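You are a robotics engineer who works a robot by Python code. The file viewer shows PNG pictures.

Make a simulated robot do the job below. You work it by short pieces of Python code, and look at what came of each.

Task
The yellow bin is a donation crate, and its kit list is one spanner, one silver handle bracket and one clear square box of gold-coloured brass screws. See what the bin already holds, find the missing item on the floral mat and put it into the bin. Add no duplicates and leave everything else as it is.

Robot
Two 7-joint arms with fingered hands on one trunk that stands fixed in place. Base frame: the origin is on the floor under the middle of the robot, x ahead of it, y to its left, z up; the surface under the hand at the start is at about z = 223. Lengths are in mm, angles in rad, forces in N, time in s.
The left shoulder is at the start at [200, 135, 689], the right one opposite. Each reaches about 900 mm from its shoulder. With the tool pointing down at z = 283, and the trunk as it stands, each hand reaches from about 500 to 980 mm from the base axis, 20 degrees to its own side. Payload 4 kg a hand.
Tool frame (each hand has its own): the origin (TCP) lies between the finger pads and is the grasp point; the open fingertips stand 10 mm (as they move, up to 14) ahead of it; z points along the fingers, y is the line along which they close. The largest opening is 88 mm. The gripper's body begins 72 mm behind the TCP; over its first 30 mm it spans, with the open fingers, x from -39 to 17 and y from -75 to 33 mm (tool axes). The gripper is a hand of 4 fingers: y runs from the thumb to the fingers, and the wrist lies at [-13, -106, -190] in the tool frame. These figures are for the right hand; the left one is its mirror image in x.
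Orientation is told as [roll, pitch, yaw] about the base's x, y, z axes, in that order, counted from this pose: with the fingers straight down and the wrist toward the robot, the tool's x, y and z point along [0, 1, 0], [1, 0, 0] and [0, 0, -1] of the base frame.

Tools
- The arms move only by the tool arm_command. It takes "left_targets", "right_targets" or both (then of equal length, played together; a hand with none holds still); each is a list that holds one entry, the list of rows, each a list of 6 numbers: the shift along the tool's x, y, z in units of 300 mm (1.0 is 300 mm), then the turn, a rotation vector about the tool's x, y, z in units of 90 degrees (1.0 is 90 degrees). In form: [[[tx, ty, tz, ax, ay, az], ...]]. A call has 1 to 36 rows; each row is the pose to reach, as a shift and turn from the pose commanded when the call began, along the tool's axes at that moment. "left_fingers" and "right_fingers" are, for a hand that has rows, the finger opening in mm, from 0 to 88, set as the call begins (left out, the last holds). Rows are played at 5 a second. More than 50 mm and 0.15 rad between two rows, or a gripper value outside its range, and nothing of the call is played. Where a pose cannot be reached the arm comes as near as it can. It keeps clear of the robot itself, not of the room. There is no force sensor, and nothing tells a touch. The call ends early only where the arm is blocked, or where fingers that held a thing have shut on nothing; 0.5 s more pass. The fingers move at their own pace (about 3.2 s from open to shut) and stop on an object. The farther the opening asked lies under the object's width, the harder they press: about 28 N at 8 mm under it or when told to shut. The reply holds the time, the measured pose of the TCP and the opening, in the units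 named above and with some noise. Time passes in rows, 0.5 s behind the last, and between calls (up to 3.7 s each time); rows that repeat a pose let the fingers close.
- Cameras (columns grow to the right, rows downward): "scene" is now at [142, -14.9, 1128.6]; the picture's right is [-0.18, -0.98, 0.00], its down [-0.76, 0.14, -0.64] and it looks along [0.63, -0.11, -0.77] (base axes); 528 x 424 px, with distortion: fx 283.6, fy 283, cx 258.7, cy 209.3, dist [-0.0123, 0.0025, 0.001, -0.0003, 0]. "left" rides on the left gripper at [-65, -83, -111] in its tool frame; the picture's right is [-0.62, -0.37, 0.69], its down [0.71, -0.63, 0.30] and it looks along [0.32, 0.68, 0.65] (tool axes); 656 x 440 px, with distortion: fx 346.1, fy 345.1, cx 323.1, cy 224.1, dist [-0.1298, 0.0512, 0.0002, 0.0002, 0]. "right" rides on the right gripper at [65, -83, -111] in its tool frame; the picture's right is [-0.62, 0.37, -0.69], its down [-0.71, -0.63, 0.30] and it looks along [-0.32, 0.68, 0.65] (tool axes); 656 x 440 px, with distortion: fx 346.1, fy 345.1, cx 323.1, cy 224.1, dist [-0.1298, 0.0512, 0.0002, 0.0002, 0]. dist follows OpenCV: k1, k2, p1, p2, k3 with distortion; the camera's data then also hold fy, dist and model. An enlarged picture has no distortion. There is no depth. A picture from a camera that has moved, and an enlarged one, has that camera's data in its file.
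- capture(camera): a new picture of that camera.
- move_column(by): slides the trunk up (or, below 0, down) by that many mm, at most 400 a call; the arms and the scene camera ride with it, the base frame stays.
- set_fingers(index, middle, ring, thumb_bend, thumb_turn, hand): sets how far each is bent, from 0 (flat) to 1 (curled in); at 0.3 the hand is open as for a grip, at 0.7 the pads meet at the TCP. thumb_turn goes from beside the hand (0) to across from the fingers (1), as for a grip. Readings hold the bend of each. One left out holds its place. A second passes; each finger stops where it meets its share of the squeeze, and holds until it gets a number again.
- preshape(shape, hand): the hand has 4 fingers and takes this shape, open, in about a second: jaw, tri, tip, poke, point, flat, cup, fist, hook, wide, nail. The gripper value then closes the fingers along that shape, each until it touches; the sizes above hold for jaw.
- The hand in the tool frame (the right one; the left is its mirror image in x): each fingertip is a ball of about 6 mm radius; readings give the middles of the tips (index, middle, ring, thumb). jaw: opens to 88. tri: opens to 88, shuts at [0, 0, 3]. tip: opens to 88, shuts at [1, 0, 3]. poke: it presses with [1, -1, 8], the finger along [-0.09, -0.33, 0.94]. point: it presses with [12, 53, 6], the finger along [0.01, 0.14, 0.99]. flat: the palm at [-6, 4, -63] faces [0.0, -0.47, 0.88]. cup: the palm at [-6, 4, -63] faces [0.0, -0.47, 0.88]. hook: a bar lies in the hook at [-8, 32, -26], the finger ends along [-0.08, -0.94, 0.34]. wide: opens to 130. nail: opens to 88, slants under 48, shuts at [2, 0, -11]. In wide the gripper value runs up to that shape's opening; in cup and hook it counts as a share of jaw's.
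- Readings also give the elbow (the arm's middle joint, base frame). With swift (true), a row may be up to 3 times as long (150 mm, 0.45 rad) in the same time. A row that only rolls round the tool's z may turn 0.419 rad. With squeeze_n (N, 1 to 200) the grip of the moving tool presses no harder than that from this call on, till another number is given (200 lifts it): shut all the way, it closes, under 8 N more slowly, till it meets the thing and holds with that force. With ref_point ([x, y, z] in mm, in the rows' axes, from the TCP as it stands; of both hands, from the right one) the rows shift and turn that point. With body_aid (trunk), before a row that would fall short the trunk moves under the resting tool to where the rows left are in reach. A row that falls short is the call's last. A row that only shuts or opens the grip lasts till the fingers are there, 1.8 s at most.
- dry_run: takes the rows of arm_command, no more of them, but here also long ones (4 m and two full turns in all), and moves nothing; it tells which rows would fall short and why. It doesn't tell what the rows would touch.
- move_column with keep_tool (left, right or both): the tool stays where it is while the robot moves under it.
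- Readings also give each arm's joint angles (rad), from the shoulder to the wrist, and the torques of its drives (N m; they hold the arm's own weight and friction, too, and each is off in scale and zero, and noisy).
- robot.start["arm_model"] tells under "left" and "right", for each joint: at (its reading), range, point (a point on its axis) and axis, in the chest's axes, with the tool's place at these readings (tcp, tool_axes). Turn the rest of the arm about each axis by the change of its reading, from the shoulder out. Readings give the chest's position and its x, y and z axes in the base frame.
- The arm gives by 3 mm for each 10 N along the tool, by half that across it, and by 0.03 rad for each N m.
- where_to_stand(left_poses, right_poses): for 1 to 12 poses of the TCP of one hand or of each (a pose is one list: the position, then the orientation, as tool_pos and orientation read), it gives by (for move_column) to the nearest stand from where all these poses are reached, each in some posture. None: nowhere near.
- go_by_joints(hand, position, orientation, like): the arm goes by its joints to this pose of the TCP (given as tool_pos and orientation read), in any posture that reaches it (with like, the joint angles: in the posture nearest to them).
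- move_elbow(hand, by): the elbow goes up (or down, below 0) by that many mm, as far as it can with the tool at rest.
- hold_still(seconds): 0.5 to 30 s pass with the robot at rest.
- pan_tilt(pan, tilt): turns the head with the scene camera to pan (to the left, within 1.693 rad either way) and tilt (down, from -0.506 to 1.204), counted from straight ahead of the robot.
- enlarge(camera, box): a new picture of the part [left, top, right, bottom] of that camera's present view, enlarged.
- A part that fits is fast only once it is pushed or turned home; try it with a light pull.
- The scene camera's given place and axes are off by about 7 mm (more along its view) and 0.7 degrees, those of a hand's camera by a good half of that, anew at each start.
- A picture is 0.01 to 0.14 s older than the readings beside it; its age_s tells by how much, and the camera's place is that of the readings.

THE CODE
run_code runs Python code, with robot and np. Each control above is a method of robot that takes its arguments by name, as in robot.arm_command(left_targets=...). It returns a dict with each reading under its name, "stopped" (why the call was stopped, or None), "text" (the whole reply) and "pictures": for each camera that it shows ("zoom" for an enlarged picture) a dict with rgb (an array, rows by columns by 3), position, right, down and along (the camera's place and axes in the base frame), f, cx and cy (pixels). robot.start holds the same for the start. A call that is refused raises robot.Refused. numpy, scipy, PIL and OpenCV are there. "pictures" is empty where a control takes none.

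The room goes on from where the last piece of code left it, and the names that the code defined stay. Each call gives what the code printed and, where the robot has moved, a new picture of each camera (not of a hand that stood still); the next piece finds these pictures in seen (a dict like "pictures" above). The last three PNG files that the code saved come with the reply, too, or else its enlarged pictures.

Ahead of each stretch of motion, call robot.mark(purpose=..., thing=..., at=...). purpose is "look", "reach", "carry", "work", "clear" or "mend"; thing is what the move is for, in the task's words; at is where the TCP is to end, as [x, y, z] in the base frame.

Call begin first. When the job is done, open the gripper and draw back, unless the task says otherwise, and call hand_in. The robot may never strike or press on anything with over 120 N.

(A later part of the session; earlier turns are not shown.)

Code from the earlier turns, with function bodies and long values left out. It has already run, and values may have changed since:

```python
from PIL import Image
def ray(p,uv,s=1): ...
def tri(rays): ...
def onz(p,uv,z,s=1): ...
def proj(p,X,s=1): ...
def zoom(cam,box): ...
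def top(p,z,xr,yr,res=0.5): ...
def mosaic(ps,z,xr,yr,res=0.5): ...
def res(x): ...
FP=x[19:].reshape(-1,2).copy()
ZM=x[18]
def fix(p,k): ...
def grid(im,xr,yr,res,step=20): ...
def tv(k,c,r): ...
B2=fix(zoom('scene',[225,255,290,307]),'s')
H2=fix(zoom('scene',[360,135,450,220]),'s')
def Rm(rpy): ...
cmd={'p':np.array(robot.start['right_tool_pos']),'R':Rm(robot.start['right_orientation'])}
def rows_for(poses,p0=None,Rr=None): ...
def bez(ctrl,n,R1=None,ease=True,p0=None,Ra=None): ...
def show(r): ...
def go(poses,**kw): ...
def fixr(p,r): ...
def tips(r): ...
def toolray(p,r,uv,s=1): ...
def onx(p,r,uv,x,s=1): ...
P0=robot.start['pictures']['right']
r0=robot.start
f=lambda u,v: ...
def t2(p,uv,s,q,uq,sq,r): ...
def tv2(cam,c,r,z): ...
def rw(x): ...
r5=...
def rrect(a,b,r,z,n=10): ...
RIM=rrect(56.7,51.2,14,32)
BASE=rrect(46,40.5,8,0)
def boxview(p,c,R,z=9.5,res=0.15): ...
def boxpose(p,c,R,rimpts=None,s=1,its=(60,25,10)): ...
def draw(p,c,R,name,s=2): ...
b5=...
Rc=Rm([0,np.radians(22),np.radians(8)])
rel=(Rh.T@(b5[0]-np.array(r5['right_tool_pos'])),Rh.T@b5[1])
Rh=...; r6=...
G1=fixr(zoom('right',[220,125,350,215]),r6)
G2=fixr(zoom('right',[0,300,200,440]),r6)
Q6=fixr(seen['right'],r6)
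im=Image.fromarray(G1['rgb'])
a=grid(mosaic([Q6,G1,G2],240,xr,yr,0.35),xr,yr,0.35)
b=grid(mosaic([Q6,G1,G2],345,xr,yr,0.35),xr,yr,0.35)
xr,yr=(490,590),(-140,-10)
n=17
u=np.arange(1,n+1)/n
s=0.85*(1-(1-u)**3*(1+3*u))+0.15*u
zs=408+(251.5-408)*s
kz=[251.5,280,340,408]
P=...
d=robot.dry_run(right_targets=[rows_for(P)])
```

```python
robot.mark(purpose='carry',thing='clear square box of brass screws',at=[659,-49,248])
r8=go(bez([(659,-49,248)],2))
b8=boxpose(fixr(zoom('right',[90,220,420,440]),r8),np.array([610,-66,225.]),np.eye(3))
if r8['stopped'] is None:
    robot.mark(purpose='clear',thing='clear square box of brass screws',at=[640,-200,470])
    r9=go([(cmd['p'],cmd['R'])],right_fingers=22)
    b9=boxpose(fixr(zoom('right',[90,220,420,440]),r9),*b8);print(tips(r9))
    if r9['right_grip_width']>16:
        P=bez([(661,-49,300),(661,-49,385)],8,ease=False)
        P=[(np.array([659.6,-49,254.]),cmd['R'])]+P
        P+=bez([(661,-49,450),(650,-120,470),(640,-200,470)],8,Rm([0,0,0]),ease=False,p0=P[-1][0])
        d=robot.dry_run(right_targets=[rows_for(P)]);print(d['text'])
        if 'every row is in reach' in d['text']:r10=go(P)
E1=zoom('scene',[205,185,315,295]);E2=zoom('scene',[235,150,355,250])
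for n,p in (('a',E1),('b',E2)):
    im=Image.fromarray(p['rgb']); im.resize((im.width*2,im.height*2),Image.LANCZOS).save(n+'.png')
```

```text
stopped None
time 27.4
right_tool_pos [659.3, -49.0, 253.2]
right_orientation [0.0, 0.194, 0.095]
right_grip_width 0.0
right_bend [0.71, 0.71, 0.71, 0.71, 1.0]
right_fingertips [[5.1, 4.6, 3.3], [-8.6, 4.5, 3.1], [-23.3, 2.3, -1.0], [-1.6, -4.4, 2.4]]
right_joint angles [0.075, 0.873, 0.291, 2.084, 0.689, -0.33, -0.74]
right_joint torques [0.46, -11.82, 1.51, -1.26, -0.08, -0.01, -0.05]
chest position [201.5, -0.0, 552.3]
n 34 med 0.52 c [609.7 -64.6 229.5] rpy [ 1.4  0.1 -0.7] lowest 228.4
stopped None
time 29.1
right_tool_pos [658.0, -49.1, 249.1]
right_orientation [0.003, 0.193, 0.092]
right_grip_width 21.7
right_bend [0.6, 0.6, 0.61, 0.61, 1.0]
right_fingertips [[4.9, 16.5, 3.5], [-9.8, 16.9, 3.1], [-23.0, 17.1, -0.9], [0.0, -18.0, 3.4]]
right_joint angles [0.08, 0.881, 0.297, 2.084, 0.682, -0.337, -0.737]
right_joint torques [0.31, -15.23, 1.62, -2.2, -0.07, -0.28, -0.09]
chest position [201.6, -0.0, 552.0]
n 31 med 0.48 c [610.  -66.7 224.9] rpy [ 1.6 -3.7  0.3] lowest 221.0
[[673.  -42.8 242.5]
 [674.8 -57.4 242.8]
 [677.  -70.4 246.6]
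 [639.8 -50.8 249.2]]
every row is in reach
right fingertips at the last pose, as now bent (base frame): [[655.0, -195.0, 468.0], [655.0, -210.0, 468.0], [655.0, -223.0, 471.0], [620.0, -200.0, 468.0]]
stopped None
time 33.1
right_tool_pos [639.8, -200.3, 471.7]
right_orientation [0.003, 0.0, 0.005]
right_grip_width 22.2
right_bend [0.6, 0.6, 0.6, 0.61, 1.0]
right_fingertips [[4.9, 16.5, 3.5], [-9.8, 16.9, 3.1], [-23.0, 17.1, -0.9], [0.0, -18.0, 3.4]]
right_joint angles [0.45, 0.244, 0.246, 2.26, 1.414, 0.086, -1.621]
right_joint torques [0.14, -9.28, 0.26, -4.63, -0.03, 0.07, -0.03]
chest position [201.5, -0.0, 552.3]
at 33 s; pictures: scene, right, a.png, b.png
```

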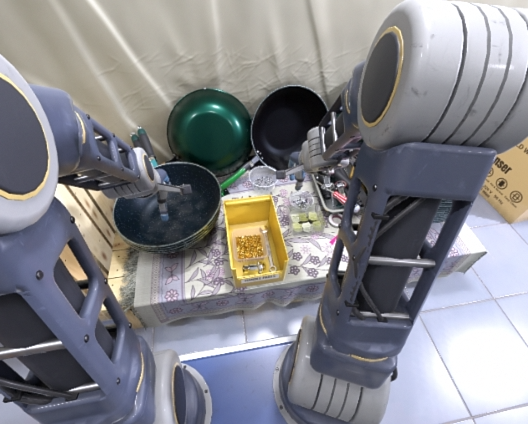

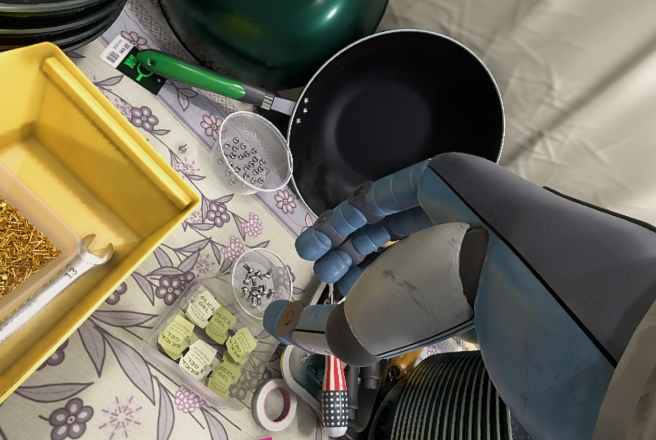

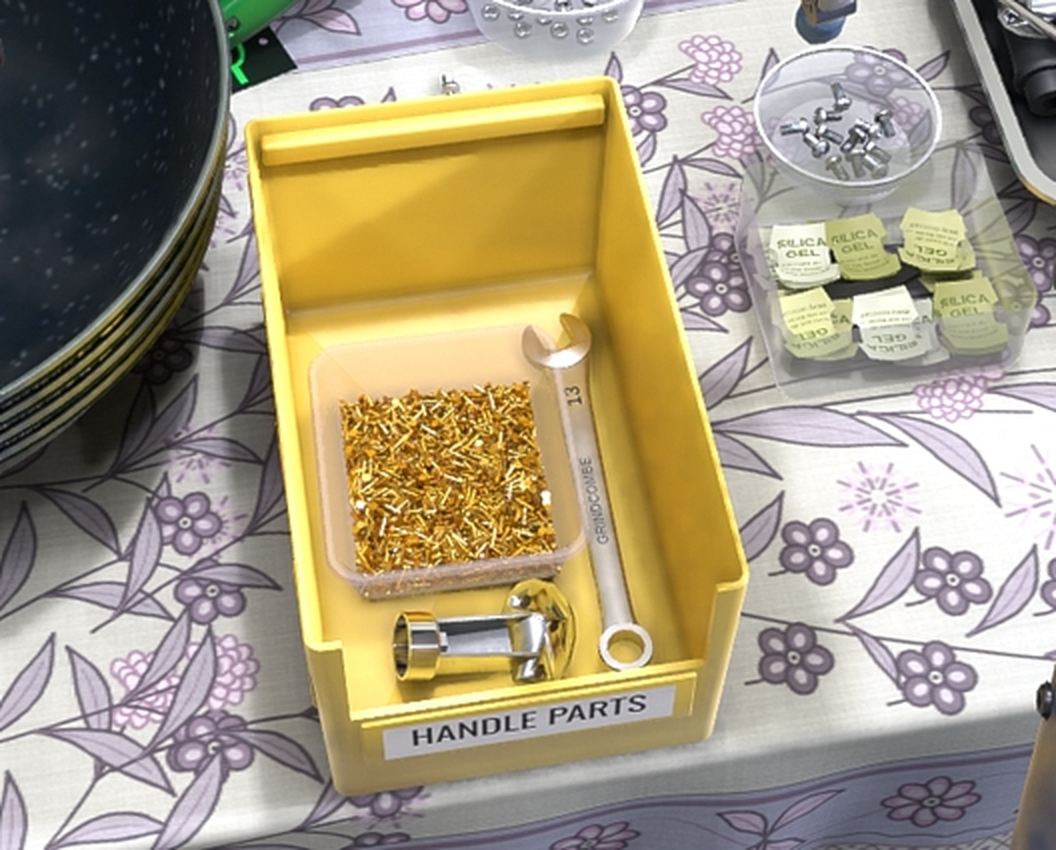

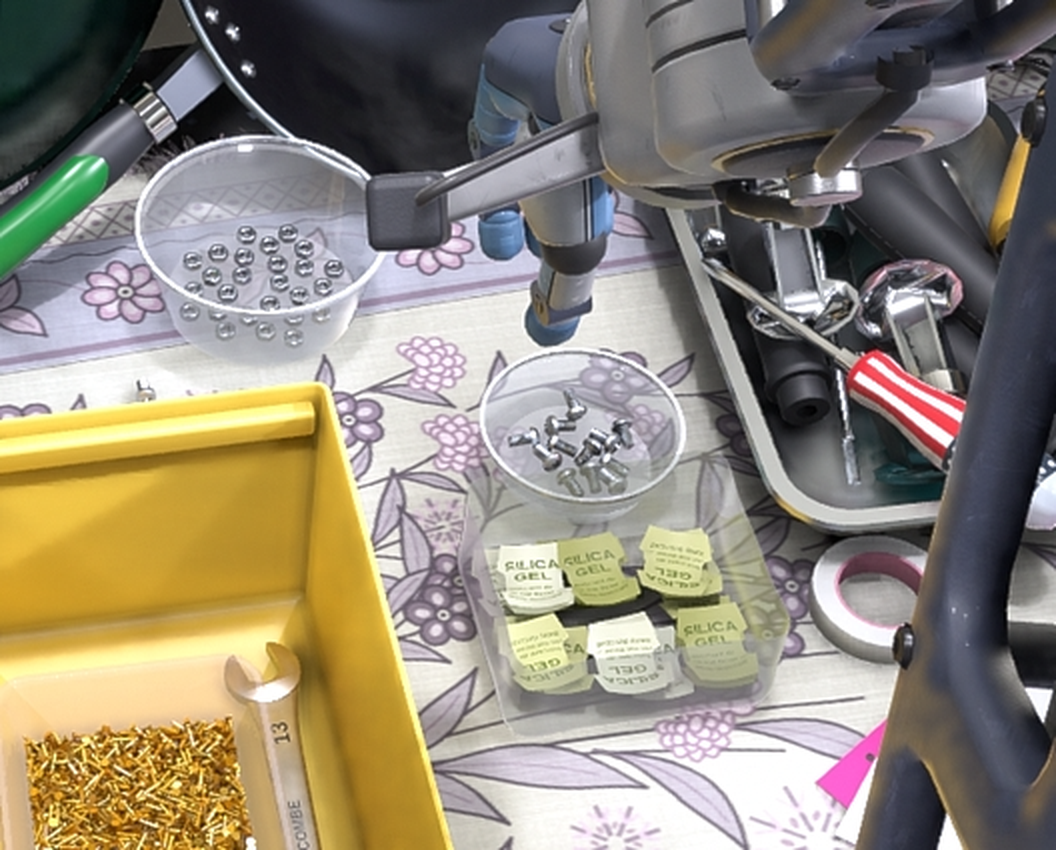

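Request:
hand_in()

```text
Handed in.
```

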